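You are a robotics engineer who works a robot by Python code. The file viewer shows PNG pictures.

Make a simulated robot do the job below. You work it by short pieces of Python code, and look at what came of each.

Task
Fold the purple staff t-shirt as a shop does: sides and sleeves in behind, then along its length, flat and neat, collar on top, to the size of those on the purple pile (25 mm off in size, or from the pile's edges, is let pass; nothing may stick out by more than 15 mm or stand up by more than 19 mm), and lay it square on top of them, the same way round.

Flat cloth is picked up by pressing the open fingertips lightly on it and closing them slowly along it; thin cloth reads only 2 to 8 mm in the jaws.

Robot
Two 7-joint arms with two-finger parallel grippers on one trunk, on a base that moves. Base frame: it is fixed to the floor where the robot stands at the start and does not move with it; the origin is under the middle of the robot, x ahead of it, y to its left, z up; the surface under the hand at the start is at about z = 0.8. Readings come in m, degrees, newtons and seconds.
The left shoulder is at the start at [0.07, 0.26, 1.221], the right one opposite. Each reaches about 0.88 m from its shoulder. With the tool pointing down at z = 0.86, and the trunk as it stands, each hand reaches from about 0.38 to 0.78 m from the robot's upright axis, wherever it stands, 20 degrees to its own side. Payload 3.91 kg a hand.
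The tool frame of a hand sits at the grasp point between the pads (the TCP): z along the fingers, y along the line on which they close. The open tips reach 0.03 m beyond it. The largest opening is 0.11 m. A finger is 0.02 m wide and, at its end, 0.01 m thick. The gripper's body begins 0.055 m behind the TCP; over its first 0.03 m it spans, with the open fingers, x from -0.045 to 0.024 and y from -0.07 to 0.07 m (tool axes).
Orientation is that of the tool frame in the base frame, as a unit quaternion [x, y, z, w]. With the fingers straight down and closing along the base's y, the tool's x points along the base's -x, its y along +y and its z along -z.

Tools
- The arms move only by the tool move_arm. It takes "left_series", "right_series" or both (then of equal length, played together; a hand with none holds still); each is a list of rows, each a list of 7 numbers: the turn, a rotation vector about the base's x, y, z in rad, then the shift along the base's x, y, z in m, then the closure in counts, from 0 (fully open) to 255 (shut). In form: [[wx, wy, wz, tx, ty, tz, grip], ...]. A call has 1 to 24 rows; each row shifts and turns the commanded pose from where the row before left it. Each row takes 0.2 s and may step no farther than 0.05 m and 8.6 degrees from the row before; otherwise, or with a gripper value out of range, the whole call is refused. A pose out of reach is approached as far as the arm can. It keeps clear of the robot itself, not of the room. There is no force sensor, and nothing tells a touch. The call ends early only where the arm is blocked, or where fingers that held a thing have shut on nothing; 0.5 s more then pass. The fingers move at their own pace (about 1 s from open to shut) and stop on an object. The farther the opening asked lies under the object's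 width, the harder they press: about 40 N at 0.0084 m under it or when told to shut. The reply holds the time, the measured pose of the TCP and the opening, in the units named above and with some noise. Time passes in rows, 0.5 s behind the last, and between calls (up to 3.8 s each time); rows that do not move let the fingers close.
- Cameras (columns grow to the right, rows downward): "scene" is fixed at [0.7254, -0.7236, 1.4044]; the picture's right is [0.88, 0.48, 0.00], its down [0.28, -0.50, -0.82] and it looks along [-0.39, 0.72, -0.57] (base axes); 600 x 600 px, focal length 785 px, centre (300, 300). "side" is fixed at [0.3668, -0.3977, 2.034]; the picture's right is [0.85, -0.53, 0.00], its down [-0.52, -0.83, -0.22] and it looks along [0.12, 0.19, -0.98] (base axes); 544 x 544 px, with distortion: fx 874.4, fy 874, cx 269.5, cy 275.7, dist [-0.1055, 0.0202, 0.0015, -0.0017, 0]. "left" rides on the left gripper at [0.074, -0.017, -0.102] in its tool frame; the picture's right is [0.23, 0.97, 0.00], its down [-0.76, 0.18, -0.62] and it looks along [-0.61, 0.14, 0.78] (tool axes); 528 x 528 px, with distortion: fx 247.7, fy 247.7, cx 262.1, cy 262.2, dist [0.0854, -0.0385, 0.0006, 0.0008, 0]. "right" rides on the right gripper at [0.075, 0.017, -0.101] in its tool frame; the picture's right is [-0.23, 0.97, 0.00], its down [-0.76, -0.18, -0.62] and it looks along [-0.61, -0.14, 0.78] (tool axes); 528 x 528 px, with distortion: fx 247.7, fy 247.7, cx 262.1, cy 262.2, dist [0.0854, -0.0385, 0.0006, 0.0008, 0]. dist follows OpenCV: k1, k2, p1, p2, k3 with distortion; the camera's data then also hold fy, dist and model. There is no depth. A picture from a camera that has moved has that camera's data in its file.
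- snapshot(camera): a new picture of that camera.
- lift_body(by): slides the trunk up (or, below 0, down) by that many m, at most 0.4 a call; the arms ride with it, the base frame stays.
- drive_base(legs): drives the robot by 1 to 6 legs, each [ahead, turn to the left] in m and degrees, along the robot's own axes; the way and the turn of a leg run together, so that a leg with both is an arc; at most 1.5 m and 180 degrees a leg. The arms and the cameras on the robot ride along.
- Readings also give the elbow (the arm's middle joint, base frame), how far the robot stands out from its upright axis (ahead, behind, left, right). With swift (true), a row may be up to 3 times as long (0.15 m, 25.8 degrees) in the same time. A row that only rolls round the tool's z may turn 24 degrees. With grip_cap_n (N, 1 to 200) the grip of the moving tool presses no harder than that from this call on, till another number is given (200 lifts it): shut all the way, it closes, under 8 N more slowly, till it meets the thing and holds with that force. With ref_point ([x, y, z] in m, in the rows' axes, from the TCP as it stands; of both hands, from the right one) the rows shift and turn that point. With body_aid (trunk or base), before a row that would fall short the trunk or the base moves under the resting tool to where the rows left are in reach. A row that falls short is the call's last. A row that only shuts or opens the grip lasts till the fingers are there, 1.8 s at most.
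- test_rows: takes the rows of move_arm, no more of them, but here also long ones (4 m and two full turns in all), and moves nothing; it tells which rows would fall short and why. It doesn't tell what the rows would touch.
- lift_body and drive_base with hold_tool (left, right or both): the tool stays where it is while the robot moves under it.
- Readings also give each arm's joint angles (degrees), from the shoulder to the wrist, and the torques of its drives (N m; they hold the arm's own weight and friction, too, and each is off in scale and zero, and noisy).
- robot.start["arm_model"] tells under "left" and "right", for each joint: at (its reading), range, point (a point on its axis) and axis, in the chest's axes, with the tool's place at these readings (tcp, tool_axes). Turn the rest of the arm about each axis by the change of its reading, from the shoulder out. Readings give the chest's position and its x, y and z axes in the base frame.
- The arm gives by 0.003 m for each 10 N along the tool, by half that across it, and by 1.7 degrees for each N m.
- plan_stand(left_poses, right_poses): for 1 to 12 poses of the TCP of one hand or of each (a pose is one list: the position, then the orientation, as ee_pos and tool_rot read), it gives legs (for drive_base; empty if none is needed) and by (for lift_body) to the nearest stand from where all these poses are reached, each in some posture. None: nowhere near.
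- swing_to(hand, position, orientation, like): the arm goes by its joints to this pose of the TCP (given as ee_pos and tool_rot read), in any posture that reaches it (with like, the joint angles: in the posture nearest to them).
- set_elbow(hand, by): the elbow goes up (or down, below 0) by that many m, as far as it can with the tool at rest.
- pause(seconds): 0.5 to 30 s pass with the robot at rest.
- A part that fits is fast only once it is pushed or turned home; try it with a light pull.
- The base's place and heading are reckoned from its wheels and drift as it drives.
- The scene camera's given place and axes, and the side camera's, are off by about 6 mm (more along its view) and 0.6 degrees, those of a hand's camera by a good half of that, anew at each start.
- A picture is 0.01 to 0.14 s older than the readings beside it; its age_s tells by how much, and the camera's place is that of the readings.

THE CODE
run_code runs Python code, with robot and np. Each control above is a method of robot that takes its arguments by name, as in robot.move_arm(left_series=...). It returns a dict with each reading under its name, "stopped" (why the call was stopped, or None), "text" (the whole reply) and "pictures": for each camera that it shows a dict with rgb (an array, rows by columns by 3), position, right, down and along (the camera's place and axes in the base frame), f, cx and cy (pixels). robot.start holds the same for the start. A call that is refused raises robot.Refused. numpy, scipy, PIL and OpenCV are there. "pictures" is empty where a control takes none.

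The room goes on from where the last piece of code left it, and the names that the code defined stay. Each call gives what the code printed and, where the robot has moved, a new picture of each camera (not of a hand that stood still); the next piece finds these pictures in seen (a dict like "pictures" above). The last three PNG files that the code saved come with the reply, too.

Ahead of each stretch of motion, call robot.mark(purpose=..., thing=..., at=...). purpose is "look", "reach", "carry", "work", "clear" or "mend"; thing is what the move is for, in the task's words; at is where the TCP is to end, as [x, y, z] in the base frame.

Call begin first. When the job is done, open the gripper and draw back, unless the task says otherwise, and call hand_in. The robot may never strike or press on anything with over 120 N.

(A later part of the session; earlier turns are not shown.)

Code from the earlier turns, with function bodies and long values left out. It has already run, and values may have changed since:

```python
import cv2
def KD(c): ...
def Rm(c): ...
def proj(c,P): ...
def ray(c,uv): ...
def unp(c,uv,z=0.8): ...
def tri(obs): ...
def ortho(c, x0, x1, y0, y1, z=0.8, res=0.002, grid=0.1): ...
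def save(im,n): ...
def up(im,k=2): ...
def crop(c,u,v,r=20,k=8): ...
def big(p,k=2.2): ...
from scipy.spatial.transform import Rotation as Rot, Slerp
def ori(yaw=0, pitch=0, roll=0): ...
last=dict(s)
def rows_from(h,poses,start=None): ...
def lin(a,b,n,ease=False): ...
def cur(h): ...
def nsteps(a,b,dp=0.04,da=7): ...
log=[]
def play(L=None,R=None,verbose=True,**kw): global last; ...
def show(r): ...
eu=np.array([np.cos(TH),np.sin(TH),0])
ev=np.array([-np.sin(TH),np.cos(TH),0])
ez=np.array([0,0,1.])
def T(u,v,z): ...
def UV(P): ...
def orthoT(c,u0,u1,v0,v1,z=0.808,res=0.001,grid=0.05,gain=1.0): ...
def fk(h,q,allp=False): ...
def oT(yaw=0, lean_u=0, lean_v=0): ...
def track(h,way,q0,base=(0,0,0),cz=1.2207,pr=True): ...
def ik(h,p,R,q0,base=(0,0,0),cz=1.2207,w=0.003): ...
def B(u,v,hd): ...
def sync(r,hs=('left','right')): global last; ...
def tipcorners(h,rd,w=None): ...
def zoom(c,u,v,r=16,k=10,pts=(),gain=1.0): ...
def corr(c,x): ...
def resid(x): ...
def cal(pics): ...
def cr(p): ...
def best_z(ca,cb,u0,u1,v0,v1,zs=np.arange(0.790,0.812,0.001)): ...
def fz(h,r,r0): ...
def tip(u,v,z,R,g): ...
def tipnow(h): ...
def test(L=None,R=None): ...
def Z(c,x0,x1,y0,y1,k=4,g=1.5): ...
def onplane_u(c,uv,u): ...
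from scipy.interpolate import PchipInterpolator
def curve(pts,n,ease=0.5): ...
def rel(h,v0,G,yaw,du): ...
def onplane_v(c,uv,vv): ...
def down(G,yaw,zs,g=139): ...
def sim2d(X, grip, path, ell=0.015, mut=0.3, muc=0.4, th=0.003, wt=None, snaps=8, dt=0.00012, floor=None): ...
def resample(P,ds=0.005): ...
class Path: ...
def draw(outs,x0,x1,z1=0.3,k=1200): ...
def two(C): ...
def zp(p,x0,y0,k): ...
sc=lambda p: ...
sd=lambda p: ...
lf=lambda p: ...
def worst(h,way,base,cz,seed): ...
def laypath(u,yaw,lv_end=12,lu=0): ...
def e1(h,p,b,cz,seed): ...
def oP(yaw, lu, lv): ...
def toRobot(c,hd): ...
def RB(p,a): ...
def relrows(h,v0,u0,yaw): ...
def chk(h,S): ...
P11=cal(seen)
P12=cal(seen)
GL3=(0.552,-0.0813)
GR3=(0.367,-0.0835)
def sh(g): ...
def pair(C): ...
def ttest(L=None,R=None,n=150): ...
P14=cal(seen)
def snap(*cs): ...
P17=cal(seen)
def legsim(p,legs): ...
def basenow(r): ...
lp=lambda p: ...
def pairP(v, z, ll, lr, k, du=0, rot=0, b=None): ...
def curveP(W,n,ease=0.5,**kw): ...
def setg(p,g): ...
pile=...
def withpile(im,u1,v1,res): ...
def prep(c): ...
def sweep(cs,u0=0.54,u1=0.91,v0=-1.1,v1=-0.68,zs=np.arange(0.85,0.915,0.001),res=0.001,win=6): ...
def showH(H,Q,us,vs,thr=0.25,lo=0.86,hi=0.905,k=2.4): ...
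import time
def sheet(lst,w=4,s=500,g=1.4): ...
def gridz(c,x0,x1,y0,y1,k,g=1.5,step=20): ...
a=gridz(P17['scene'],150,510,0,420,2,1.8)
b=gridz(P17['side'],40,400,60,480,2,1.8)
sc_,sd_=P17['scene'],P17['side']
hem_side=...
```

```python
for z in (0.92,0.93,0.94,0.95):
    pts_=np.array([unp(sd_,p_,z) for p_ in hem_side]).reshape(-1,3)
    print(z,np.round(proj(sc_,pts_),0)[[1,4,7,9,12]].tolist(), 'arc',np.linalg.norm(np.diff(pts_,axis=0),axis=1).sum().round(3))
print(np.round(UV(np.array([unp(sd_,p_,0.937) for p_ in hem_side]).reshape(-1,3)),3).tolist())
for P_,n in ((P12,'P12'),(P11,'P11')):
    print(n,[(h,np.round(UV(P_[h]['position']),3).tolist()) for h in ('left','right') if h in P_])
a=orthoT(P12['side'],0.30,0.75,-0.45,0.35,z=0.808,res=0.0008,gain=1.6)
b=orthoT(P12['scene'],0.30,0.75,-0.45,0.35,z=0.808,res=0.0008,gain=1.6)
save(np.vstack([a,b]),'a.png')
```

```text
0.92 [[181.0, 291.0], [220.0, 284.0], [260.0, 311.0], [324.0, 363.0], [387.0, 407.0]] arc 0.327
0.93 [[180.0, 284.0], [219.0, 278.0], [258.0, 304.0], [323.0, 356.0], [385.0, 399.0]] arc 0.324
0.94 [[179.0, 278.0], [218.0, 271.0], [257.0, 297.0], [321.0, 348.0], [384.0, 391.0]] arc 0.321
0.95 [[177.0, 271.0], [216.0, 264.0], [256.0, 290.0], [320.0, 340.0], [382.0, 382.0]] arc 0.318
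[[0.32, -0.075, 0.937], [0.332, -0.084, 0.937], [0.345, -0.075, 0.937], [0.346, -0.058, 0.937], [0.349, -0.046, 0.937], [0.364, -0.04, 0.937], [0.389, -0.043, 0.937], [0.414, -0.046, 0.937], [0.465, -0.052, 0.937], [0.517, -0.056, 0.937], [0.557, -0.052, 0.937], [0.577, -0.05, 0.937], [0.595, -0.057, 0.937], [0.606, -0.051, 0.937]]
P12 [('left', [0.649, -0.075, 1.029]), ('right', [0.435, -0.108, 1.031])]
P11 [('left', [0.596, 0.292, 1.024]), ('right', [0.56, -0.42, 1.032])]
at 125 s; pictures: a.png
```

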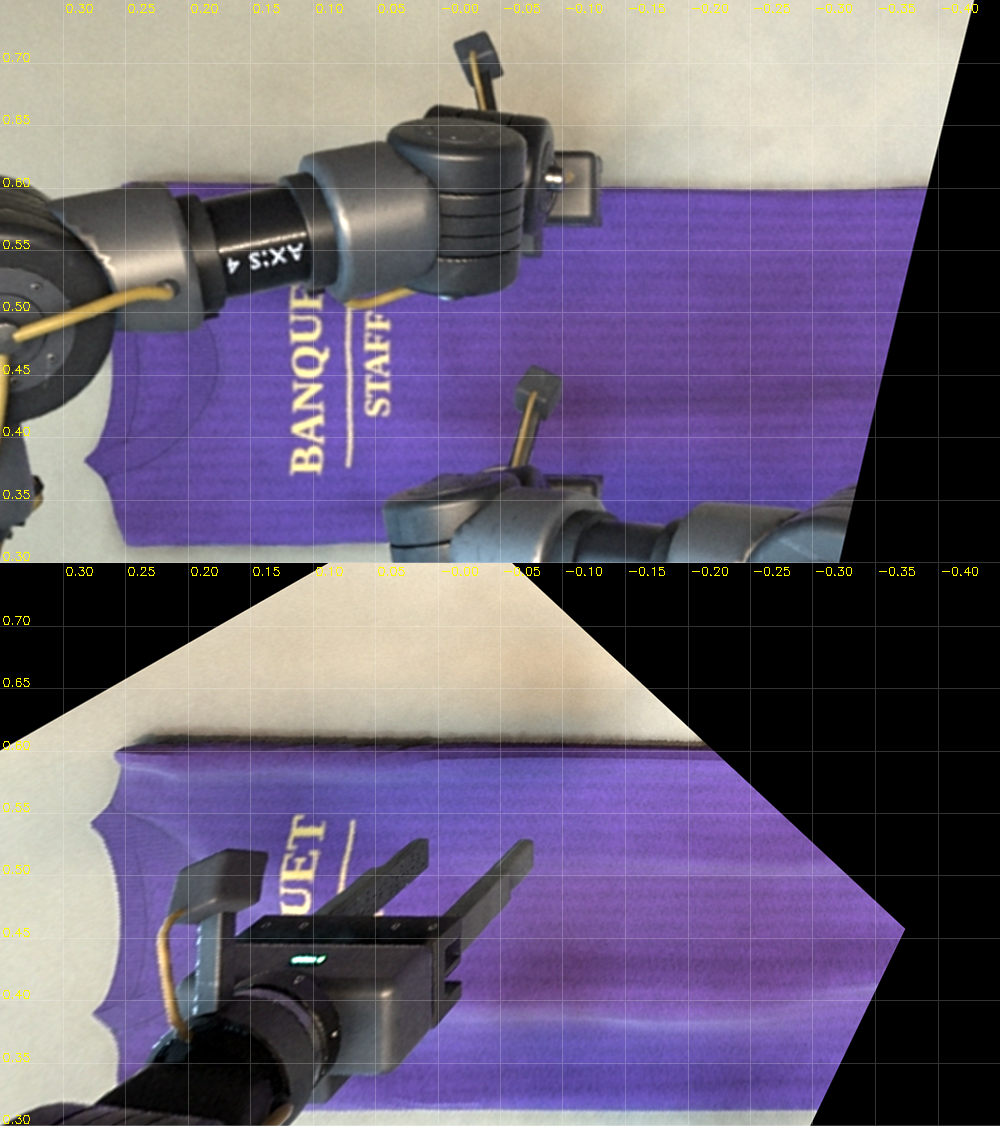

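```python
import scipy.sparse as sp
from scipy.spatial import Delaunay, cKDTree
import copy, pickle
OUT=[(0,0.022),(0.05,0.017),(0.078,0.0),(0.093,0.015),(0.21,0.06),(0.385,0.17),(0.295,0.307),(0.25,0.288),(0.25,0.706)]
OUT=np.array(OUT+[(-x,y) for x,y in OUT[:0:-1]])
def inpoly(P,poly):
    c=poly.astype(np.float32).reshape(-1,1,2)
    return np.array([cv2.pointPolygonTest(c,(float(a),float(b)),True) for a,b in P])
def mkmesh(h=0.0125):
    bp=[]
    for a,b in zip(OUT,np.roll(OUT,-1,0)):
        n=max(1,int(round(np.linalg.norm(b-a)/h))); bp+=[a+(b-a)*i/n for i in range(n)]
    bp=np.array(bp)
    xs=np.arange(-32,33)*h; ys=0.706-np.arange(0,58)*h
    I,J=np.meshgrid(np.arange(len(xs)),np.arange(len(ys))); g=np.c_[xs[I.ravel()],ys[J.ravel()]]
    jit=np.c_[1e-6*((I+J)%2*2-1).ravel()*(J%2*2-1).ravel()*0,0*I.ravel()]
    keep=inpoly(g,OUT)>0.55*h
    M=np.vstack([bp,g[keep]])
    # checker lifting for alternating diagonals
    par=np.r_[np.zeros(len(bp)),((I+J)%2).ravel()[keep]]
    from scipy.spatial import ConvexHull
    Lf=np.c_[M,(M**2).sum(1)+par*1e-6]
    hull=ConvexHull(Lf,qhull_options='Qt Qbb'); Tr=hull.simplices[hull.equations[:,2]<-1e-3]
    Tr=Tr[inpoly(M[Tr].mean(1),OUT)>1e-3]
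    e1_=M[Tr[:,1]]-M[Tr[:,0]]; e2_=M[Tr[:,2]]-M[Tr[:,0]]; A=0.5*(e1_[:,0]*e2_[:,1]-e1_[:,1]*e2_[:,0])
    Tr[A<0]=Tr[A<0][:,::-1]
    return M,Tr
class Mesh: pass
def build(h=0.0125):
    m=Mesh(); M,Tr=mkmesh(h); m.M,m.T=M,Tr; n=len(M); nt=len(Tr); m.n=n
    a,b,c=M[Tr[:,0]],M[Tr[:,1]],M[Tr[:,2]]
    A=0.5*((b-a)[:,0]*(c-a)[:,1]-(b-a)[:,1]*(c-a)[:,0]); m.A=A
    gx=np.c_[b[:,1]-c[:,1],c[:,1]-a[:,1],a[:,1]-b[:,1]]/(2*A[:,None]); gy=np.c_[c[:,0]-b[:,0],a[:,0]-c[:,0],b[:,0]-a[:,0]]/(2*A[:,None])
    r=np.repeat(np.arange(nt),3)
    D=sp.vstack([sp.csr_matrix((gx.ravel(),(r,Tr.ravel())),(nt,n)),sp.csr_matrix((gy.ravel(),(r,Tr.ravel())),(nt,n))]).tocsr(); D.data[abs(D.data)<1e-6]=0; D.eliminate_zeros()
    m.D=D; m.DT=(D.T@sp.diags(np.r_[A,A])).tocsr()
    m.w=np.bincount(Tr.ravel(),np.repeat(A/3,3),n); m.m=np.full(n,h*h)
    ed={}
    for t,(i,j,k) in enumerate(Tr):
        for p,q,o in ((i,j,k),(j,k,i),(k,i,j)): ed.setdefault((min(p,q),max(p,q)),[]).append((t,o))
    cot=lambda u,v:(u@v)/abs(u[0]*v[1]-u[1]*v[0])
    rows=[];cols=[];vals=[];ws=[]
    for (p,q),l in ed.items():
        if len(l)<2: continue
        (t0,o0),(t1,o1)=l
        e0=M[q]-M[p]; c01=cot(e0,M[o0]-M[p]); c02=cot(e0,M[o1]-M[p]); c03=cot(-e0,M[o0]-M[q]); c04=cot(-e0,M[o1]-M[q])
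        rows+=[len(ws)]*4; cols+=[p,q,o0,o1]; vals+=[c03+c04,c01+c02,-c01-c03,-c02-c04]; ws.append(1/(A[t0]+A[t1]))
    K=sp.csr_matrix((vals,(rows,cols)),(len(ws),n)); m.Q=(K.T@sp.diags(ws)@K).tocsr()
    m.C=M[Tr].mean(1); m.VT=sp.csr_matrix((np.ones(3*nt),(Tr.ravel(),r)),(n,nt))
    m.Lap=(m.DT@m.D).tocsr()
    return m
ME=build(); print(ME.n,len(ME.T),ME.A.min()/ME.A.mean(),ME.A.sum())
for ang in (0,20,45,90):
    d=np.array([np.cos(np.radians(ang)),np.sin(np.radians(ang))]); w_=0.5*(ME.M@d)**2
    print(ang,(w_@ME.Q@w_)/ME.A.sum())
from scipy.sparse.linalg import eigsh
print(eigsh(sp.diags(1/ME.m)@ME.Lap,1)[0],eigsh(sp.diags(1/ME.m)@ME.Q,1)[0])
```

```text
2476 4738 0.5416562227391005 0.371029
0 0.9873299285310545
20 1.189502322318565
45 1.4755999565680489
90 0.9825204292834808
[51141.04388421] [3.92296044e+09]
at 125 s; pictures: none, as the robot has not moved
```

```python
dot=lambda a,b:np.einsum('ij,ij->i',a,b)
def crs(a,b): return np.stack([a[:,1]*b[:,2]-a[:,2]*b[:,1],a[:,2]*b[:,0]-a[:,0]*b[:,2],a[:,0]*b[:,1]-a[:,1]*b[:,0]],1)
class Sim:
    def __init__(s,X,G=0.4,c=0.012,mu=0.5,th=0.0042,Ls=15.):
        s.X=X.copy(); s.V=np.zeros_like(X); s.ks=9.81*Ls; s.G=G*s.ks; s.B=9.81*c**3; s.mu=mu; s.th=th
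        s.dt=0.0005; s.t=0; s.pins={}; s.pile=None; s.drag=1.5; s.sp=np.zeros((2*ME.n,3)); s.gs=np.zeros_like(X); s.boxes=[]; s.bs={}
    def contacts(s):
        X=s.X; Tr=ME.T; a,b,c=X[Tr[:,0]],X[Tr[:,1]],X[Tr[:,2]]
        N=crs(b-a,c-a); VN=ME.VT@N; N/=np.linalg.norm(N,axis=1)[:,None]; Cc=(a+b+c)/3
        pr=cKDTree(X).sparse_distance_matrix(cKDTree(Cc),0.0125,output_type='ndarray'); i,t=pr['i'],pr['j']
        dm=ME.M[i]-ME.C[t]; k=(dm[:,0]**2+dm[:,1]**2)>0.019**2; i,t=i[k],t[k]
        e1=b[t]-a[t]; e2=c[t]-a[t]; d=X[i]-a[t]
        d11,d12,d22,r1,r2=dot(e1,e1),dot(e1,e2),dot(e2,e2),dot(d,e1),dot(d,e2); den=d11*d22-d12**2
        w1=(d22*r1-d12*r2)/den; w2=(d11*r2-d12*r1)/den; W=np.c_[1-w1-w2,w1,w2]
        k=W.min(1)>-0.35; i,t,W,e1,e2,d=i[k],t[k],W[k],e1[k],e2[k],d[k]
        W=np.clip(W,0,1); W/=W.sum(1)[:,None]
        dd=d-W[:,1:2]*e1-W[:,2:3]*e2; L=np.linalg.norm(dd,axis=1)+1e-9
        k=L<s.th+0.004; i,t,W,dd,L=i[k],t[k],W[k],dd[k],L[k]
        key=2*i+(dot(dd,VN[i])>0); o=np.lexsort((L,key)); f=np.r_[True,key[o][1:]!=key[o][:-1]] if len(o) else np.zeros(0,bool); o=o[f]
        s.key=key[o]; s.cn=dd[o]/L[o,None]; nc=len(o)
        s.J=sp.csr_matrix((np.c_[np.ones(nc),-W[o]].ravel(),np.c_[i[o],Tr[t[o]]].ravel(),np.arange(nc+1)*4),(nc,ME.n)); s.JT=s.J.T.tocsr()
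        s.cs=s.sp[s.key]; s.cs-=dot(s.cs,s.cn)[:,None]*s.cn
        # ground
        gn=np.zeros_like(X); gn[:,2]=1; gd=X[:,2]-0.8; gm=np.full(ME.n,0.25)
        if s.pile is not None:
            c_,h_,r_=s.pile; q=np.abs(X-c_)-(h_-r_); qp=np.maximum(q,0); l=np.linalg.norm(qp,axis=1)+1e-9; dd=l-r_
            k=dd<gd; gn[k]=(qp/l[:,None]*np.sign(X-c_))[k]; gd=np.where(k,dd,gd); gm[k]=0.6
        s.gi=np.nonzero(gd<0.008)[0]; s.gn=gn[s.gi]; s.go=dot(X[s.gi],s.gn)-gd[s.gi]+s.th/2; s.gm=gm[s.gi]; s.gsp=s.gs[s.gi]
    def run(s,dur,motion=None):
        dt=s.dt; nb=12; m=ME.m[0]; kc=m*500.**2; cc=m*150.; nt=len(ME.T); NB=int(round(dur/dt/nb)); wg=-9.81*ME.w
        for b in range(NB):
            s.contacts(); X,V=s.X,s.V
            pi=None
            if s.pins:
                if motion is not None:
                    for k_,pose in motion((b+1)/NB).items(): s.pins[k_][2]=pose
                pi=np.concatenate([p[0] for p in s.pins.values()]); tg=np.vstack([p[2][0]+p[2][1].apply(p[1]) for p in s.pins.values()]); pv=(tg-X[pi])/(nb*dt)
            for it in range(nb):
                F=ME.D@(X+V*(0.25*dt)); Fx,Fy=F[:nt],F[nt:]
                sx=(0.5*s.ks)*(dot(Fx,Fx)-1)[:,None]; sy=(0.5*s.ks)*(dot(Fy,Fy)-1)[:,None]; sh_=s.G*dot(Fx,Fy)[:,None]
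                f=-(ME.DT@np.vstack([sx*Fx+sh_*Fy,sy*Fy+sh_*Fx]))-s.B*(ME.Q@(X+0.01*V)); f[:,2]+=wg
                if len(s.key):
                    dv=s.J@V; vn=dot(dv,s.cn); pen=s.th-dot(s.J@X,s.cn); fn=np.where(pen>0,np.maximum(0.5*kc*pen-0.5*cc*vn,0),0)
                    vt=dv-vn[:,None]*s.cn; s.cs-=(0.25*kc*dt)*vt; ft=s.cs-0.25*cc*vt; sc=np.minimum(1,s.mu*fn/(np.sqrt(dot(ft,ft))+1e-15))[:,None]; s.cs*=sc
                    f+=s.JT@(fn[:,None]*s.cn+ft*sc)
                if len(s.gi):
                    dv=V[s.gi]; vn=dot(dv,s.gn); pen=s.go-dot(X[s.gi],s.gn); fn=np.where(pen>0,np.maximum(kc*pen-cc*vn,0),0)
                    vt=dv-vn[:,None]*s.gn; s.gsp-=(0.5*kc*dt)*vt; ft=s.gsp-0.5*cc*vt; sc=np.minimum(1,s.gm*fn/(np.sqrt(dot(ft,ft))+1e-15))[:,None]; s.gsp*=sc
                    f[s.gi]+=fn[:,None]*s.gn+ft*sc
                V*=1-s.drag*dt; V+=f*(dt/m)
                if pi is not None: V[pi]=pv
                X+=V*dt
            s.sp[:]=0; s.sp[s.key]=s.cs; s.gs[:]=0; s.gs[s.gi]=s.gsp; s.t+=nb*dt
        return s
    def pin(s,name,idx,p,R=Rot.identity()):
        s.pins[name]=[idx,R.inv().apply(s.X[idx]-p),(np.array(p,float),R)]
    def cp(s): return copy.deepcopy(s)
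def render(X,az=0,el=90,c=None,sc=1100,W=480,Hh=480,pl=None,flat=None):
    a,e=np.radians(az),np.radians(el); fw=np.array([np.cos(a)*np.cos(e),np.sin(a)*np.cos(e),-np.sin(e)]); rt=np.array([np.sin(a),-np.cos(a),0]); dn=np.cross(fw,rt)
    c=(X.min(0)+X.max(0))/2 if c is None else np.array(c)
    pj=lambda P_:np.c_[(P_-c)@rt*sc+W/2,(P_-c)@dn*sc+Hh/2]
    P_=pj(X); Tr=ME.T; N=crs(X[Tr[:,1]]-X[Tr[:,0]],X[Tr[:,2]]-X[Tr[:,0]]); N/=np.linalg.norm(N,axis=1)[:,None]
    l=-fw+0.6*rt-0.5*dn; l/=np.linalg.norm(l); shd=0.25+0.75*np.abs(N@l)
    col=np.where((ME.C[:,0]<-0.14)[:,None],[255,140,90],np.where((ME.C[:,0]>0.14)[:,None],[90,220,140],np.where((ME.C[:,1]<0.375)[:,None],[170,130,255],[110,150,255])))*shd[:,None]
    im=np.full((Hh,W,3),235,np.uint8)
    for t in np.argsort(-(X[Tr].mean(1)@fw)): cv2.fillConvexPoly(im,(P_[Tr[t]]*16).astype(np.int32),col[t].tolist(),cv2.LINE_8,4)
    if pl is not None: cv2.polylines(im,[pj(np.c_[pl,np.full(len(pl),0.86)]).astype(np.int32)],True,(0,0,0),1)
    return im
def strip0(uc=0.458,vtop=0.283,xn=0.139,xf=0.132,tn=0,tf=0):
    x,y=ME.M.T; X=np.c_[uc+x,vtop-y,np.full(ME.n,0.827)]
    for sg,xc,r,tp in ((-1,xn,0.006,tn),(1,xf,0.012,tf)):
        a=tp/0.33; nrm=np.array([np.cos(a),-np.sin(a)]); d=(sg*x-xc)*nrm[0]+(y-0.37)*nrm[1]; k=d>0; dd=d[k]
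        ph=np.minimum(dd/r,np.pi); off=r*np.sin(ph)-np.maximum(dd-np.pi*r,0)-dd
        X[k,0]+=sg*off*nrm[0]; X[k,1]-=off*nrm[1]; X[k,2]-=r*(1-np.cos(ph))
    return X
t0=time.time(); S0=Sim(strip0()); S0.drag=8; S0.run(0.6); S0.drag=1.5; print(time.time()-t0, S0.X.min(0),S0.X.max(0),np.abs(S0.V).max())
save(np.hstack([render(S0.X,W=850),render(S0.X,el=-90,W=850)]),'a.png')
```

```text
1.9484193325042725 [ 0.31056088 -0.42330662  0.80164728] [0.60932967 0.28226477 0.81080974] 0.00039535916062160284
at 125 s; pictures: a.png
```

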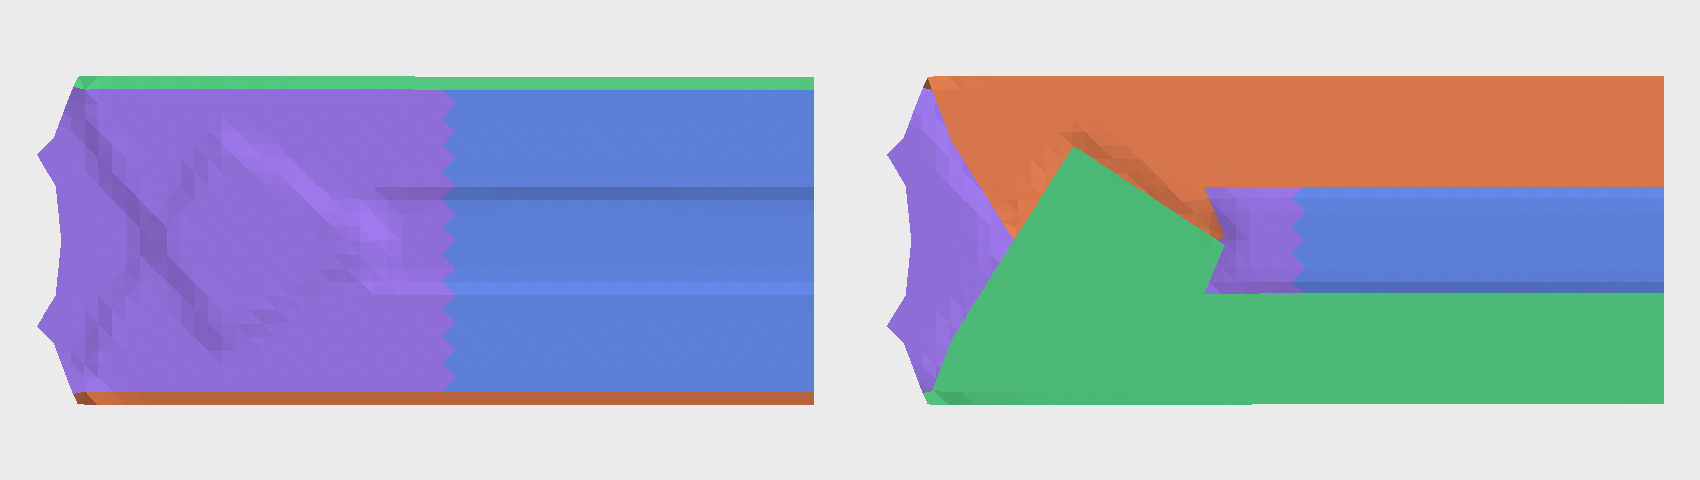

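```python
def addhinges(m):
    M,Tr,A=m.M,m.T,m.A; ed={}
    for t,(i,j,k) in enumerate(Tr):
        for p,q,o in ((i,j,k),(j,k,i),(k,i,j)): ed.setdefault((min(p,q),max(p,q)),[]).append((t,o))
    cot=lambda u,v:(u@v)/abs(u[0]*v[1]-u[1]*v[0])
    rows=[];cols=[];vals=[];ws=[];tt=[]
    for (p,q),l in ed.items():
        if len(l)<2: continue
        (t0,o0),(t1,o1)=l
        e0=M[q]-M[p]; c01=cot(e0,M[o0]-M[p]); c02=cot(e0,M[o1]-M[p]); c03=cot(-e0,M[o0]-M[q]); c04=cot(-e0,M[o1]-M[q])
        rows+=[len(ws)]*4; cols+=[p,q,o0,o1]; vals+=[c03+c04,c01+c02,-c01-c03,-c02-c04]; ws.append(1/(A[t0]+A[t1])); tt.append((t0,t1))
    m.K=sp.csr_matrix((vals,(rows,cols)),(len(ws),m.n)); m.KT=(m.K.T@sp.diags(ws)).tocsr(); m.tt=np.array(tt)
addhinges(ME)
def _run(s,dur,motion=None):
    dt=s.dt; nb=12; m=ME.m[0]; kc=m*500.**2; cc=m*150.; nt=len(ME.T); NB=int(round(dur/dt/nb)); wg=-9.81*ME.w
    for b in range(NB):
        s.contacts(); X,V=s.X,s.V; Tr=ME.T
        N=crs(X[Tr[:,1]]-X[Tr[:,0]],X[Tr[:,2]]-X[Tr[:,0]]); N/=np.linalg.norm(N,axis=1)[:,None]
        th=np.clip(np.arccos(np.clip(dot(N[ME.tt[:,0]],N[ME.tt[:,1]]),-1,1)),1e-3,2.85); bw=(s.B*th/np.sin(th))[:,None]
        pi=None
        if s.pins:
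            if motion is not None:
                for k_,pose in motion((b+1)/NB).items(): s.pins[k_][2]=pose
            pi=np.concatenate([p[0] for p in s.pins.values()]); tg=np.vstack([p[2][0]+p[2][1].apply(p[1]) for p in s.pins.values()]); pv=(tg-X[pi])/(nb*dt)
        for it in range(nb):
            F=ME.D@(X+V*(0.25*dt)); Fx,Fy=F[:nt],F[nt:]
            sx=(0.5*s.ks)*(dot(Fx,Fx)-1)[:,None]; sy=(0.5*s.ks)*(dot(Fy,Fy)-1)[:,None]; sh_=s.G*dot(Fx,Fy)[:,None]
            f=-(ME.DT@np.vstack([sx*Fx+sh_*Fy,sy*Fy+sh_*Fx]))-ME.KT@(bw*(ME.K@(X+0.002*V))); f[:,2]+=wg
            if len(s.key):
                dv=s.J@V; vn=dot(dv,s.cn); pen=s.th-dot(s.J@X,s.cn); fn=np.where(pen>0,np.maximum(0.5*kc*pen-0.5*cc*vn,0),0)
                vt=dv-vn[:,None]*s.cn; s.cs-=(0.25*kc*dt)*vt; ft=s.cs-0.25*cc*vt; sc=np.minimum(1,s.mu*fn/(np.sqrt(dot(ft,ft))+1e-15))[:,None]; s.cs*=sc
                f+=s.JT@(fn[:,None]*s.cn+ft*sc)
            if len(s.gi):
                dv=V[s.gi]; vn=dot(dv,s.gn); pen=s.go-dot(X[s.gi],s.gn); fn=np.where(pen>0,np.maximum(kc*pen-cc*vn,0),0)
                vt=dv-vn[:,None]*s.gn; s.gsp-=(0.5*kc*dt)*vt; ft=s.gsp-0.5*cc*vt; sc=np.minimum(1,s.gm*fn/(np.sqrt(dot(ft,ft))+1e-15))[:,None]; s.gsp*=sc
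                f[s.gi]+=fn[:,None]*s.gn+ft*sc
            V*=1-s.drag*dt; V+=f*(dt/m)
            if pi is not None: V[pi]=pv
            X+=V*dt
        s.sp[:]=0; s.sp[s.key]=s.cs; s.gs[:]=0; s.gs[s.gi]=s.gsp; s.t+=nb*dt
    return s
Sim.run=_run
sm=lambda t:t*t*(3-2*t)
def mv(s,dur,**tg):
    st_={k:s.pins[k][2] for k in tg}
    def mo(t):
        o={}
        for k,d in tg.items():
            p0_,R_=st_[k]
            d,w=(d if isinstance(d,tuple) and len(d)==2 else (d,(0,0,0)))
            o[k]=(p0_+np.array(d)*sm(t),Rot.from_rotvec(np.array(w,float)*sm(t))*R_)
        return o
    return s.run(dur,mo)
def near(s,u,v,du=0.0115,dv=0.0065,sel=None):
    k=(abs(s.X[:,0]-u)<du)&(abs(s.X[:,1]-v)<dv)
    if sel is not None: k&=sel
    return np.nonzero(k)[0]
def ridgepinch(s,us_,v,op=0.025):
    for n,u in zip('RL',us_):
        s.pin(n+'a',near(s,u,v+op),[u,v+op,0.805]); s.pin(n+'b',near(s,u,v-op),[u,v-op,0.805])
    d=op-0.008
    mv(s,0.5,Ra=[0,-d,0],La=[0,-d,0],Rb=[0,d,0],Lb=[0,d,0])
    for n,u in zip('RL',us_):
        idx=np.r_[s.pins.pop(n+'a')[0],s.pins.pop(n+'b')[0]]; s.pin(n,idx,[u,v,0.803])
    return s
t0=time.time(); S0=Sim(strip0(xn=0.133,xf=0.126)); S0.drag=8; S0.run(0.7); S0.drag=1.5; print(time.time()-t0, S0.X.min(0),S0.X.max(0),np.abs(S0.V).max())
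print('real pinch',[np.round(UV(l_[h]['ee_pos'] if isinstance(l_.get(h),dict) else l_[h+'_ee_pos']),3) for l_ in [last] for h in ('left','right')] if False else (np.round(UV(np.array(GL3)),3),np.round(UV(np.array(GR3)),3)))
```

```text
2.3753623962402344 [ 0.31938476 -0.42300598  0.80176167] [0.59782434 0.28228563 0.81516044] 0.008801077076766849
Traceback (most recent call last):
  File "code96", line 67, in <module>
    print('real pinch',[np.round(UV(l_[h]['ee_pos'] if isinstance(l_.get(h),dict) else l_[h+'_ee_pos']),3) for l_ in [last] for h in ('left','right')] if False else (np.round(UV(np.array(GL3)),3),np.round(UV(np.array(GR3)),3)))
                                                                                                                                                                               ~~^^^^^^^^^^^^^^^
  File "code8", line 7, in UV
    def UV(P): P=np.asarray(P); return np.stack([P@eu,P@ev,P@ez],-1)
                                                 ~^~~
ValueError: matmul: Input operand 1 has a mismatch in its core dimension 0, with gufunc signature (n?,k),(k,m?)->(n?,m?) (size 3 is different from 2)
at 125 s; pictures: none, as the robot has not moved
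```

```python
print(GL3,GR3)
S0=Sim(strip0(xn=0.139,xf=0.132)); S0.drag=8; S0.run(0.7); S0.drag=1.5; print(S0.X.min(0),S0.X.max(0))
def views(s,sc=1000,W=420):
    return np.hstack([render(s.X,90,0,sc=sc,W=W,Hh=W),render(s.X,-90,0,sc=sc,W=W,Hh=W),render(s.X,0,0,sc=sc,W=W,Hh=W),render(s.X,0,-90,sc=sc,W=W,Hh=W)])
t0=time.time()
S1=ridgepinch(S0.cp(),(0.360,0.552),-0.096); mv(S1,2.5,R=[0,0.04,0.43],L=[0,0.04,0.43]); S1.run(1.5)
print(time.time()-t0,S1.X.min(0),S1.X.max(0))
def camrender(X,c,dz=np.zeros(3)):
    Pw=(X+dz)[:,0:1]*eu+(X+dz)[:,1:2]*ev+(X+dz)[:,2:3]*ez; P_=proj(c,Pw); Tr=ME.T
    N=crs(Pw[Tr[:,1]]-Pw[Tr[:,0]],Pw[Tr[:,2]]-Pw[Tr[:,0]]); N/=np.linalg.norm(N,axis=1)[:,None]
    l=-np.array(c['along'])+0.6*np.array(c['right']); l/=np.linalg.norm(l); shd=0.25+0.75*np.abs(N@l)
    im=np.full(c['rgb'].shape,235,np.uint8)
    for t in np.argsort(-np.linalg.norm(Pw[Tr].mean(1)-c['position'],axis=1)): cv2.fillConvexPoly(im,(P_[Tr[t]]*16).astype(np.int32),(np.array([170,130,255])*shd[t]).tolist(),cv2.LINE_8,4)
    return im
save(np.vstack([views(S1),np.hstack([cv2.resize(x,(420,420)) for x in (camrender(S1.X,P14['scene']),P14['scene']['rgb'],camrender(S1.X,P14['side']),P14['side']['rgb'])])]),'a.png')
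```

```text
(0.552, -0.0813) (0.367, -0.0835)
[ 0.31111812 -0.42323525  0.80164633] [0.60863888 0.28228145 0.8112574 ]
13.647353172302246 [ 0.30468214 -0.11170973  0.87444407] [ 0.61369949 -0.02179955  1.25067413]
at 125 s; pictures: a.png
```

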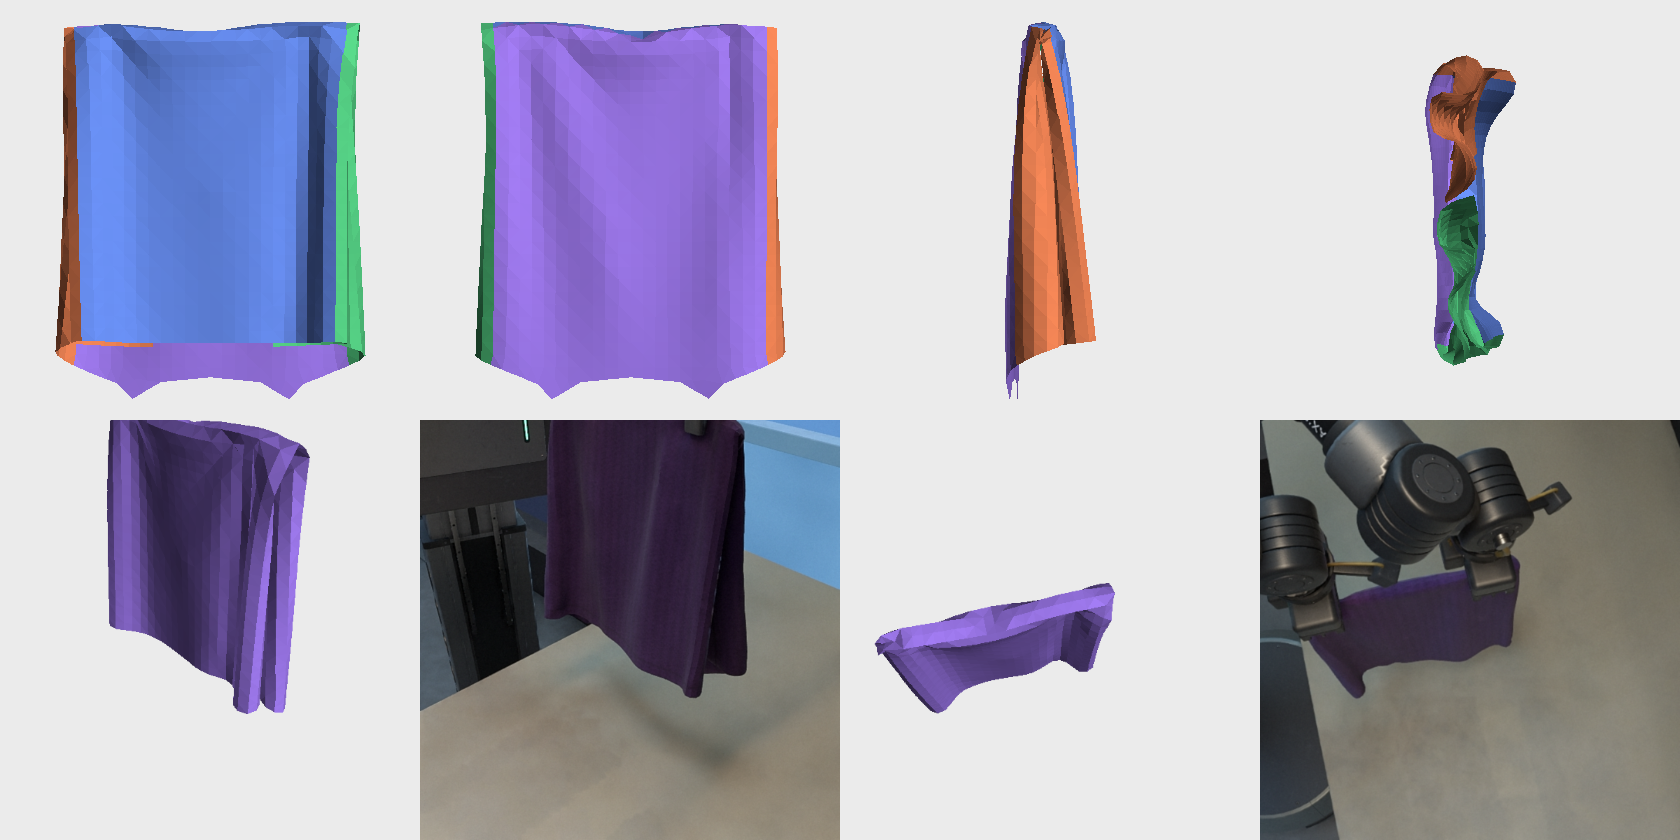

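```python
PILE=(np.array([0.727,-0.893,0.80]),np.array([0.139,0.172,0.06]),0.008)
def shift(s,d):
    d=np.array(d,float); s.X+=d
    for p in s.pins.values(): p[2]=(p[2][0]+d,p[2][1])
    return s
def follow(s,dur,way,names='RL',lean=0,axis=(1,0,0)):
    st_={k:s.pins[k][2] for k in names}; w=np.array(way,float); w=np.vstack([np.zeros(3),w]); l=np.r_[0,np.cumsum(np.linalg.norm(np.diff(w,axis=0),axis=1))]; f=PchipInterpolator(l/l[-1],w)
    return s.run(dur,lambda t:{k:(st_[k][0]+f(sm(t)),Rot.from_rotvec(np.radians(lean)*sm(t)*np.array(axis,float))*st_[k][1]) for k in names})
def report(s,pr=True):
    X=s.X; y=ME.M[:,1]; o=[]
    for nm,k in (('up',y<0.36),('lo',y>0.39)):
        o.append(nm+' '+' '.join('%d/%d'%tuple(np.round([1000*(0.587-X[k&(abs(X[:,1]-v)<0.015),0].min()+0.002),1000*(X[k&(abs(X[:,1]-v)<0.015),0].max()+0.002-0.867)])) if (k&(abs(X[:,1]-v)<0.015)).any() else '-' for v in (-0.77,-0.85,-0.92,-1.0,-1.05)))
    Hm=hmap(X); core=Hm[np.isfinite(Hm)]
    txt=' | '.join(o)+' | v %.3f %.3f hem %.3f | z med %.3f max %.3f'%(X[:,1].min(),X[:,1].max(),X[y>0.69,1].max(),np.median(core)+0.002,core.max()+0.002)
    if pr: print(txt)
    return txt
def hmap(X,res=0.01):
    P_=np.vstack([X,X[ME.T].mean(1)]); i=((P_[:,0]-P_[:,0].min())/res).astype(int); j=((P_[:,1]-P_[:,1].min())/res).astype(int)
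    Hm=np.full((i.max()+1,j.max()+1),-np.inf); np.maximum.at(Hm,(i,j),P_[:,2]); return Hm
def sect(X,v,uc=0.727,W=560,Hh=130,sc=1500,z0=0.80,ax=1):
    im=np.full((Hh,W,3),255,np.uint8); Tr=ME.T; d=X[:,ax]-v; o=1-ax
    for t in np.nonzero((d[Tr].min(1)<0)&(d[Tr].max(1)>0))[0]:
        ps=[X[a]+(X[b]-X[a])*d[a]/(d[a]-d[b]) for a,b in zip(Tr[t],np.roll(Tr[t],1)) if d[a]*d[b]<0]
        if len(ps)<2: continue
        col=(230,100,40) if ME.C[t,0]<-0.14 else (20,160,70) if ME.C[t,0]>0.14 else (120,60,220) if ME.C[t,1]<0.375 else (40,90,255)
        cv2.line(im,*[(int(((p[o]-uc)*sc+W/2)*16),int((Hh-10-(p[2]-z0)*sc)*16)) for p in ps[:2]],col,2,cv2.LINE_AA,4)
    cv2.putText(im,'%.2f'%v,(2,12),0,0.4,(0,0,0),1); return im
def pview(s):
    c=(0.727,-0.89,0.87)
    ss=np.vstack([sect(s.X,v,z0=0.845,Hh=105) for v in (-0.775,-0.85,-0.93,-1.03)])
    return np.hstack([render(s.X,0,90,c,1000,440,420,pile),render(s.X,0,-90,c,1000,440,420,pile),ss])
def layonpile(s,v0=-0.715,vend=-1.055,dur=3.0):
    p=(s.pins['R'][2][0]+s.pins['L'][2][0])/2; shift(s,[0.727-p[0],v0-p[1],1.25-p[2]]); s.pile=PILE
    follow(s,dur,[[0,-0.005,-0.06],[0,-0.09,-0.19],[0,-0.2,-0.27],[0,vend-v0,0.868-1.25]],lean=15); s.run(0.3); s.pins={}; s.run(0.7); return s
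t0=time.time(); S2=layonpile(S1.cp()); print(time.time()-t0); report(S2)
save(pview(S2),'a.png')
```

```text
12.476333141326904
up 16/22 24/24 18/21 11/14 4/15 | lo -36/-24 3/5 8/10 10/8 9/14 | v -1.076 -0.708 hem -0.769 | z med 0.880 max 0.899
at 125 s; pictures: a.png
```

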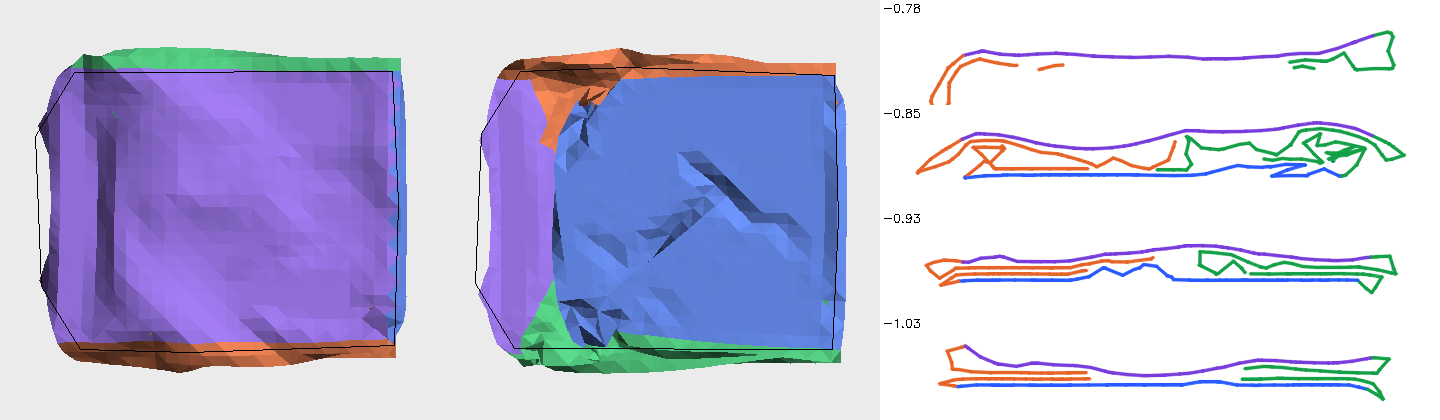

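```python
print(type(log[-1]), [k for k in (log[-1].keys() if isinstance(log[-1],dict) else [])][:40])
for nm in ('Wa','Wb','Wc','W0','W1','W2'):
    w_=globals()[nm]; print(nm,type(w_),np.round(np.array(w_,float),3).tolist() if len(w_)<12 else np.round(np.array(w_,float)[::3],3).tolist())
```

```text
<class 'dict'> ['stopped', 'text', 'time_s', 'left_ee_pos', 'left_tool_rot', 'left_width', 'left_joint angles', 'left_joint torques', 'left_elbow', 'right_ee_pos', 'right_tool_rot', 'right_width', 'right_joint angles', 'right_joint torques', 'right_elbow', 'trunk travel left (down, up)', 'robot x, y, heading', 'stands out', 'chest position', 'chest axes', 'pictures']
Wa <class 'list'> [[-0.66, 1.215, 10.0, 22.0, 1.0, 0.0], [-0.659, 1.165, 10.0, 24.0, 1.0, -0.014], [-0.676, 1.137, 10.0, 25.0, 1.0, -0.012], [-0.735, 1.105, 9.0, 27.0, 1.0, 0.008], [-0.765, 1.083, 8.0, 28.0, 0.9, 0.008]]
Wb <class 'list'> [[-0.765, 1.083, 8.0, 28.0, 0.9, 0.008], [-0.842, 1.027, 5.0, 32.0, 0.7, 0.003]]
Wc <class 'list'> [[-0.849, 1.027, 5.0, 32.0, 0.7, 0.005], [-0.96, 0.94, 9.0, 22.0, 0.3, 0.001], [-1.015, 0.893, 11.0, 17.0, 0.1, 0.0], [-1.04, 0.878, 12.0, 15.0, 0.0, 0.0]]
W0 <class 'tuple'> [-0.66, 1.215, 10.0, 22.0, 1.0]
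W1 <class 'list'> [[-0.66, 1.215, 10.0, 22.0, 1.0], [-0.672, 1.155, 10.0, 24.0, 1.0], [-0.715, 1.12, 9.0, 26.0, 1.0], [-0.84, 1.028, 5.0, 32.0, 0.7]]
W2 <class 'list'> [[-0.84, 1.028, 5.0, 32.0, 0.7], [-0.96, 0.935, 9.0, 22.0, 0.3], [-1.025, 0.88, 11.0, 16.0, 0.0], [-1.052, 0.866, 12.0, 15.0, 0.0]]
at 125 s; pictures: none, as the robot has not moved
```

```python
def layonpile(s,vend=-1.052,dur=4.5,v0=-0.66):
    p=(s.pins['R'][2][0]+s.pins['L'][2][0])/2; shift(s,[0.727-p[0],v0-p[1],1.215-p[2]]); s.pile=PILE
    W=np.array([[0,-0.659,1.165],[0,-0.676,1.137],[0,-0.735,1.105],[0,-0.765,1.083],[0,-0.845,1.027],[0,-0.96,0.94],[0,-1.015,0.893],[0,vend,0.866]])-[0,v0,1.215]
    follow(s,dur,W,lean=15); s.run(0.3); s.pins={}; s.run(0.7); return s
def whole(c=0.012,G=0.4,mu=0.5,us_=(0.367,0.552),xn=0.136,xf=0.129,tn=0,tf=0,th=0.0042):
    s=Sim(strip0(xn=xn,xf=xf,tn=tn,tf=tf),G=G,c=c,mu=mu,th=th); s.drag=8; s.run(0.6); s.drag=1.5; w0=s.X[:,0].min(),s.X[:,0].max()
    ridgepinch(s,us_,-0.092); mv(s,2.2,R=[0,0.04,0.43],L=[0,0.04,0.43]); s.drag=4; s.run(1.0); s.drag=1.5; h_=s.cp(); layonpile(s); print(np.round(w0,3),end=' '); report(s); return h_,s
t0=time.time()
HA,SA=whole(); HB,SB=whole(c=0.0095,G=0.4,mu=0.7); print(time.time()-t0)
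save(np.vstack([pview(SA),pview(SB)]),'a.png')
save(np.hstack([cv2.resize(x,(420,420)) for x in (camrender(HA.X,P14['side']),camrender(HB.X,P14['side']),camrender(HB.X,P14['scene']))]),'b.png')
```

```text
[0.317 0.604] up 34/10 29/10 28/7 16/5 6/7 | lo 16/9 13/9 8/10 13/10 10/8 | v -1.078 -0.707 hem -0.754 | z med 0.876 max 0.893
[0.317 0.604] up 25/0 16/0 10/0 10/1 8/3 | lo 12/8 13/9 13/10 11/10 9/8 | v -1.075 -0.711 hem -0.760 | z med 0.878 max 0.897
61.701855421066284
at 125 s; pictures: a.png, b.png
```

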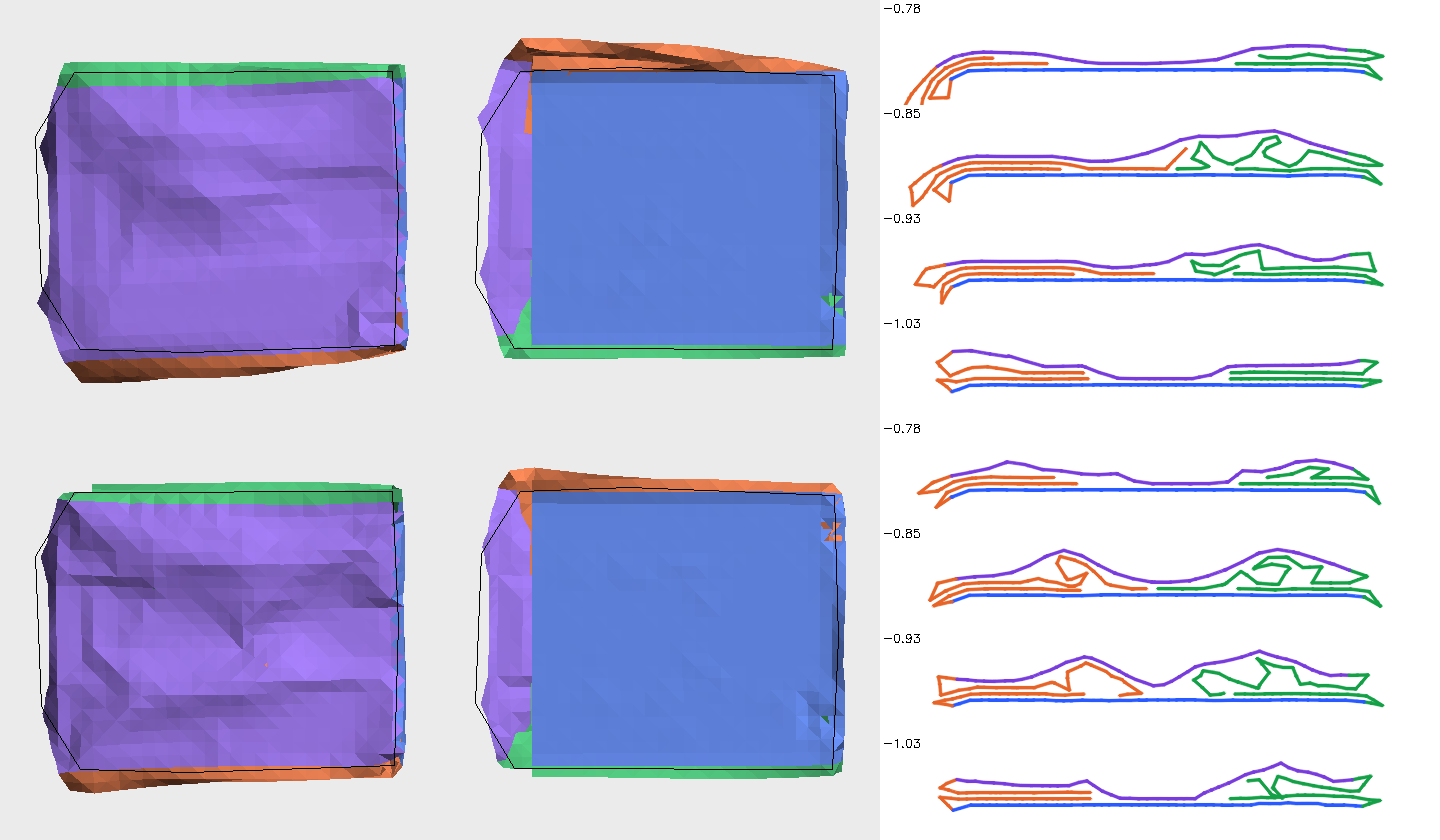

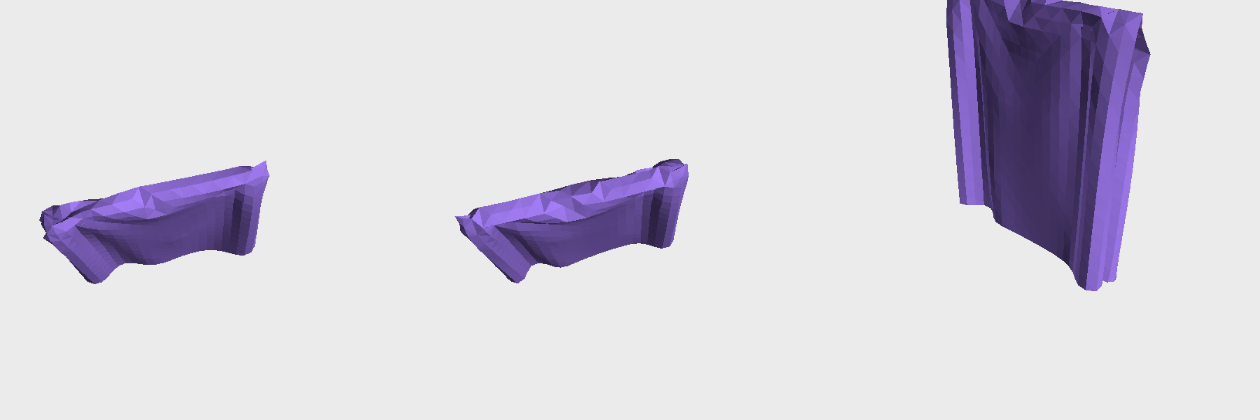

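```python
UP=ME.M[:,1]<0.36
def grab(s,name,x,y,r=0.0125,layers='body'):
    # grab material point (x,y); with layers='all' also the upper-half cloth under it
    k=np.linalg.norm(ME.M-[x,y],axis=1)<r; p=s.X[k].mean(0)
    if layers=='all': k|=UP&(np.linalg.norm(s.X[:,:2]-p[:2],axis=1)<r)
    if layers=='every': k|=(np.linalg.norm(s.X[:,:2]-p[:2],axis=1)<r)
    s.pin(name,np.nonzero(k)[0],p); return p
def fin(s,t=0.8): s.run(0.15); s.pins={}; s.run(t); return s
res={}
def trial(nm,S,fn):
    s=S.cp(); fn(s); fin(s); print(nm,end=': '); report(s); res[nm]=s; return s
report(SA)
def f_edge(d,lift):
    def f(s):
        p=grab(s,'R',-0.168,0.075,layers='all'); follow(s,1.2,[[d*0.5,0,0.885+lift-p[2]],[d,0,0.878-p[2]]],'R')
    return f
def f_hang(h,d):
    def f(s):
        p=grab(s,'R',-0.135,0.055); follow(s,2.5,[[d*0.6,0,h],[d,0,h*0.9],[d,0,0.03],[d*0.5,0,0.015],[0,0,0.008]],'R')
    return f
def f_inner(x,y,d):
    def f(s):
        p=grab(s,'R',x,y,layers='all'); follow(s,1.2,[[d*0.5,0,0.012],[d,0,0.003]],'R')
    return f
t0=time.time()
trial('edge50',SA,f_edge(0.05,0.0)); trial('edge90',SA,f_edge(0.09,0.02)); trial('hang10',SA,f_hang(0.10,0.10)); trial('hang18',SA,f_hang(0.16,0.18)); trial('inner',SA,f_inner(-0.10,0.10,0.035))
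print(time.time()-t0)
save(np.vstack([pview(res[k]) for k in ('edge50','edge90','hang10','hang18')]),'a.png')
```

```text
up 34/10 29/10 28/7 16/5 6/7 | lo 16/9 13/9 8/10 13/10 10/8 | v -1.078 -0.707 hem -0.754 | z med 0.876 max 0.893
edge50: up 33/10 30/9 28/7 16/5 7/7 | lo 15/9 14/9 8/10 13/10 10/9 | v -1.078 -0.703 hem -0.754 | z med 0.876 max 0.893
edge90: up 21/11 24/10 26/7 16/5 8/7 | lo 18/9 14/9 8/10 13/10 10/9 | v -1.076 -0.701 hem -0.754 | z med 0.876 max 0.893
hang10: up 35/11 28/10 26/7 15/6 7/7 | lo 16/9 14/9 8/10 13/10 11/9 | v -1.075 -0.707 hem -0.754 | z med 0.876 max 0.893
hang18: up 0/10 -43/10 -44/7 -20/7 -147/8 | lo 18/9 16/9 11/9 13/10 -11/9 | v -1.075 -0.709 hem -0.754 | z med 0.879 max 0.914
inner: up 36/9 30/9 28/7 16/5 8/7 | lo 16/9 14/9 9/10 13/10 10/8 | v -1.077 -0.705 hem -0.754 | z med 0.876 max 0.893
52.683672189712524
at 125 s; pictures: a.png
```

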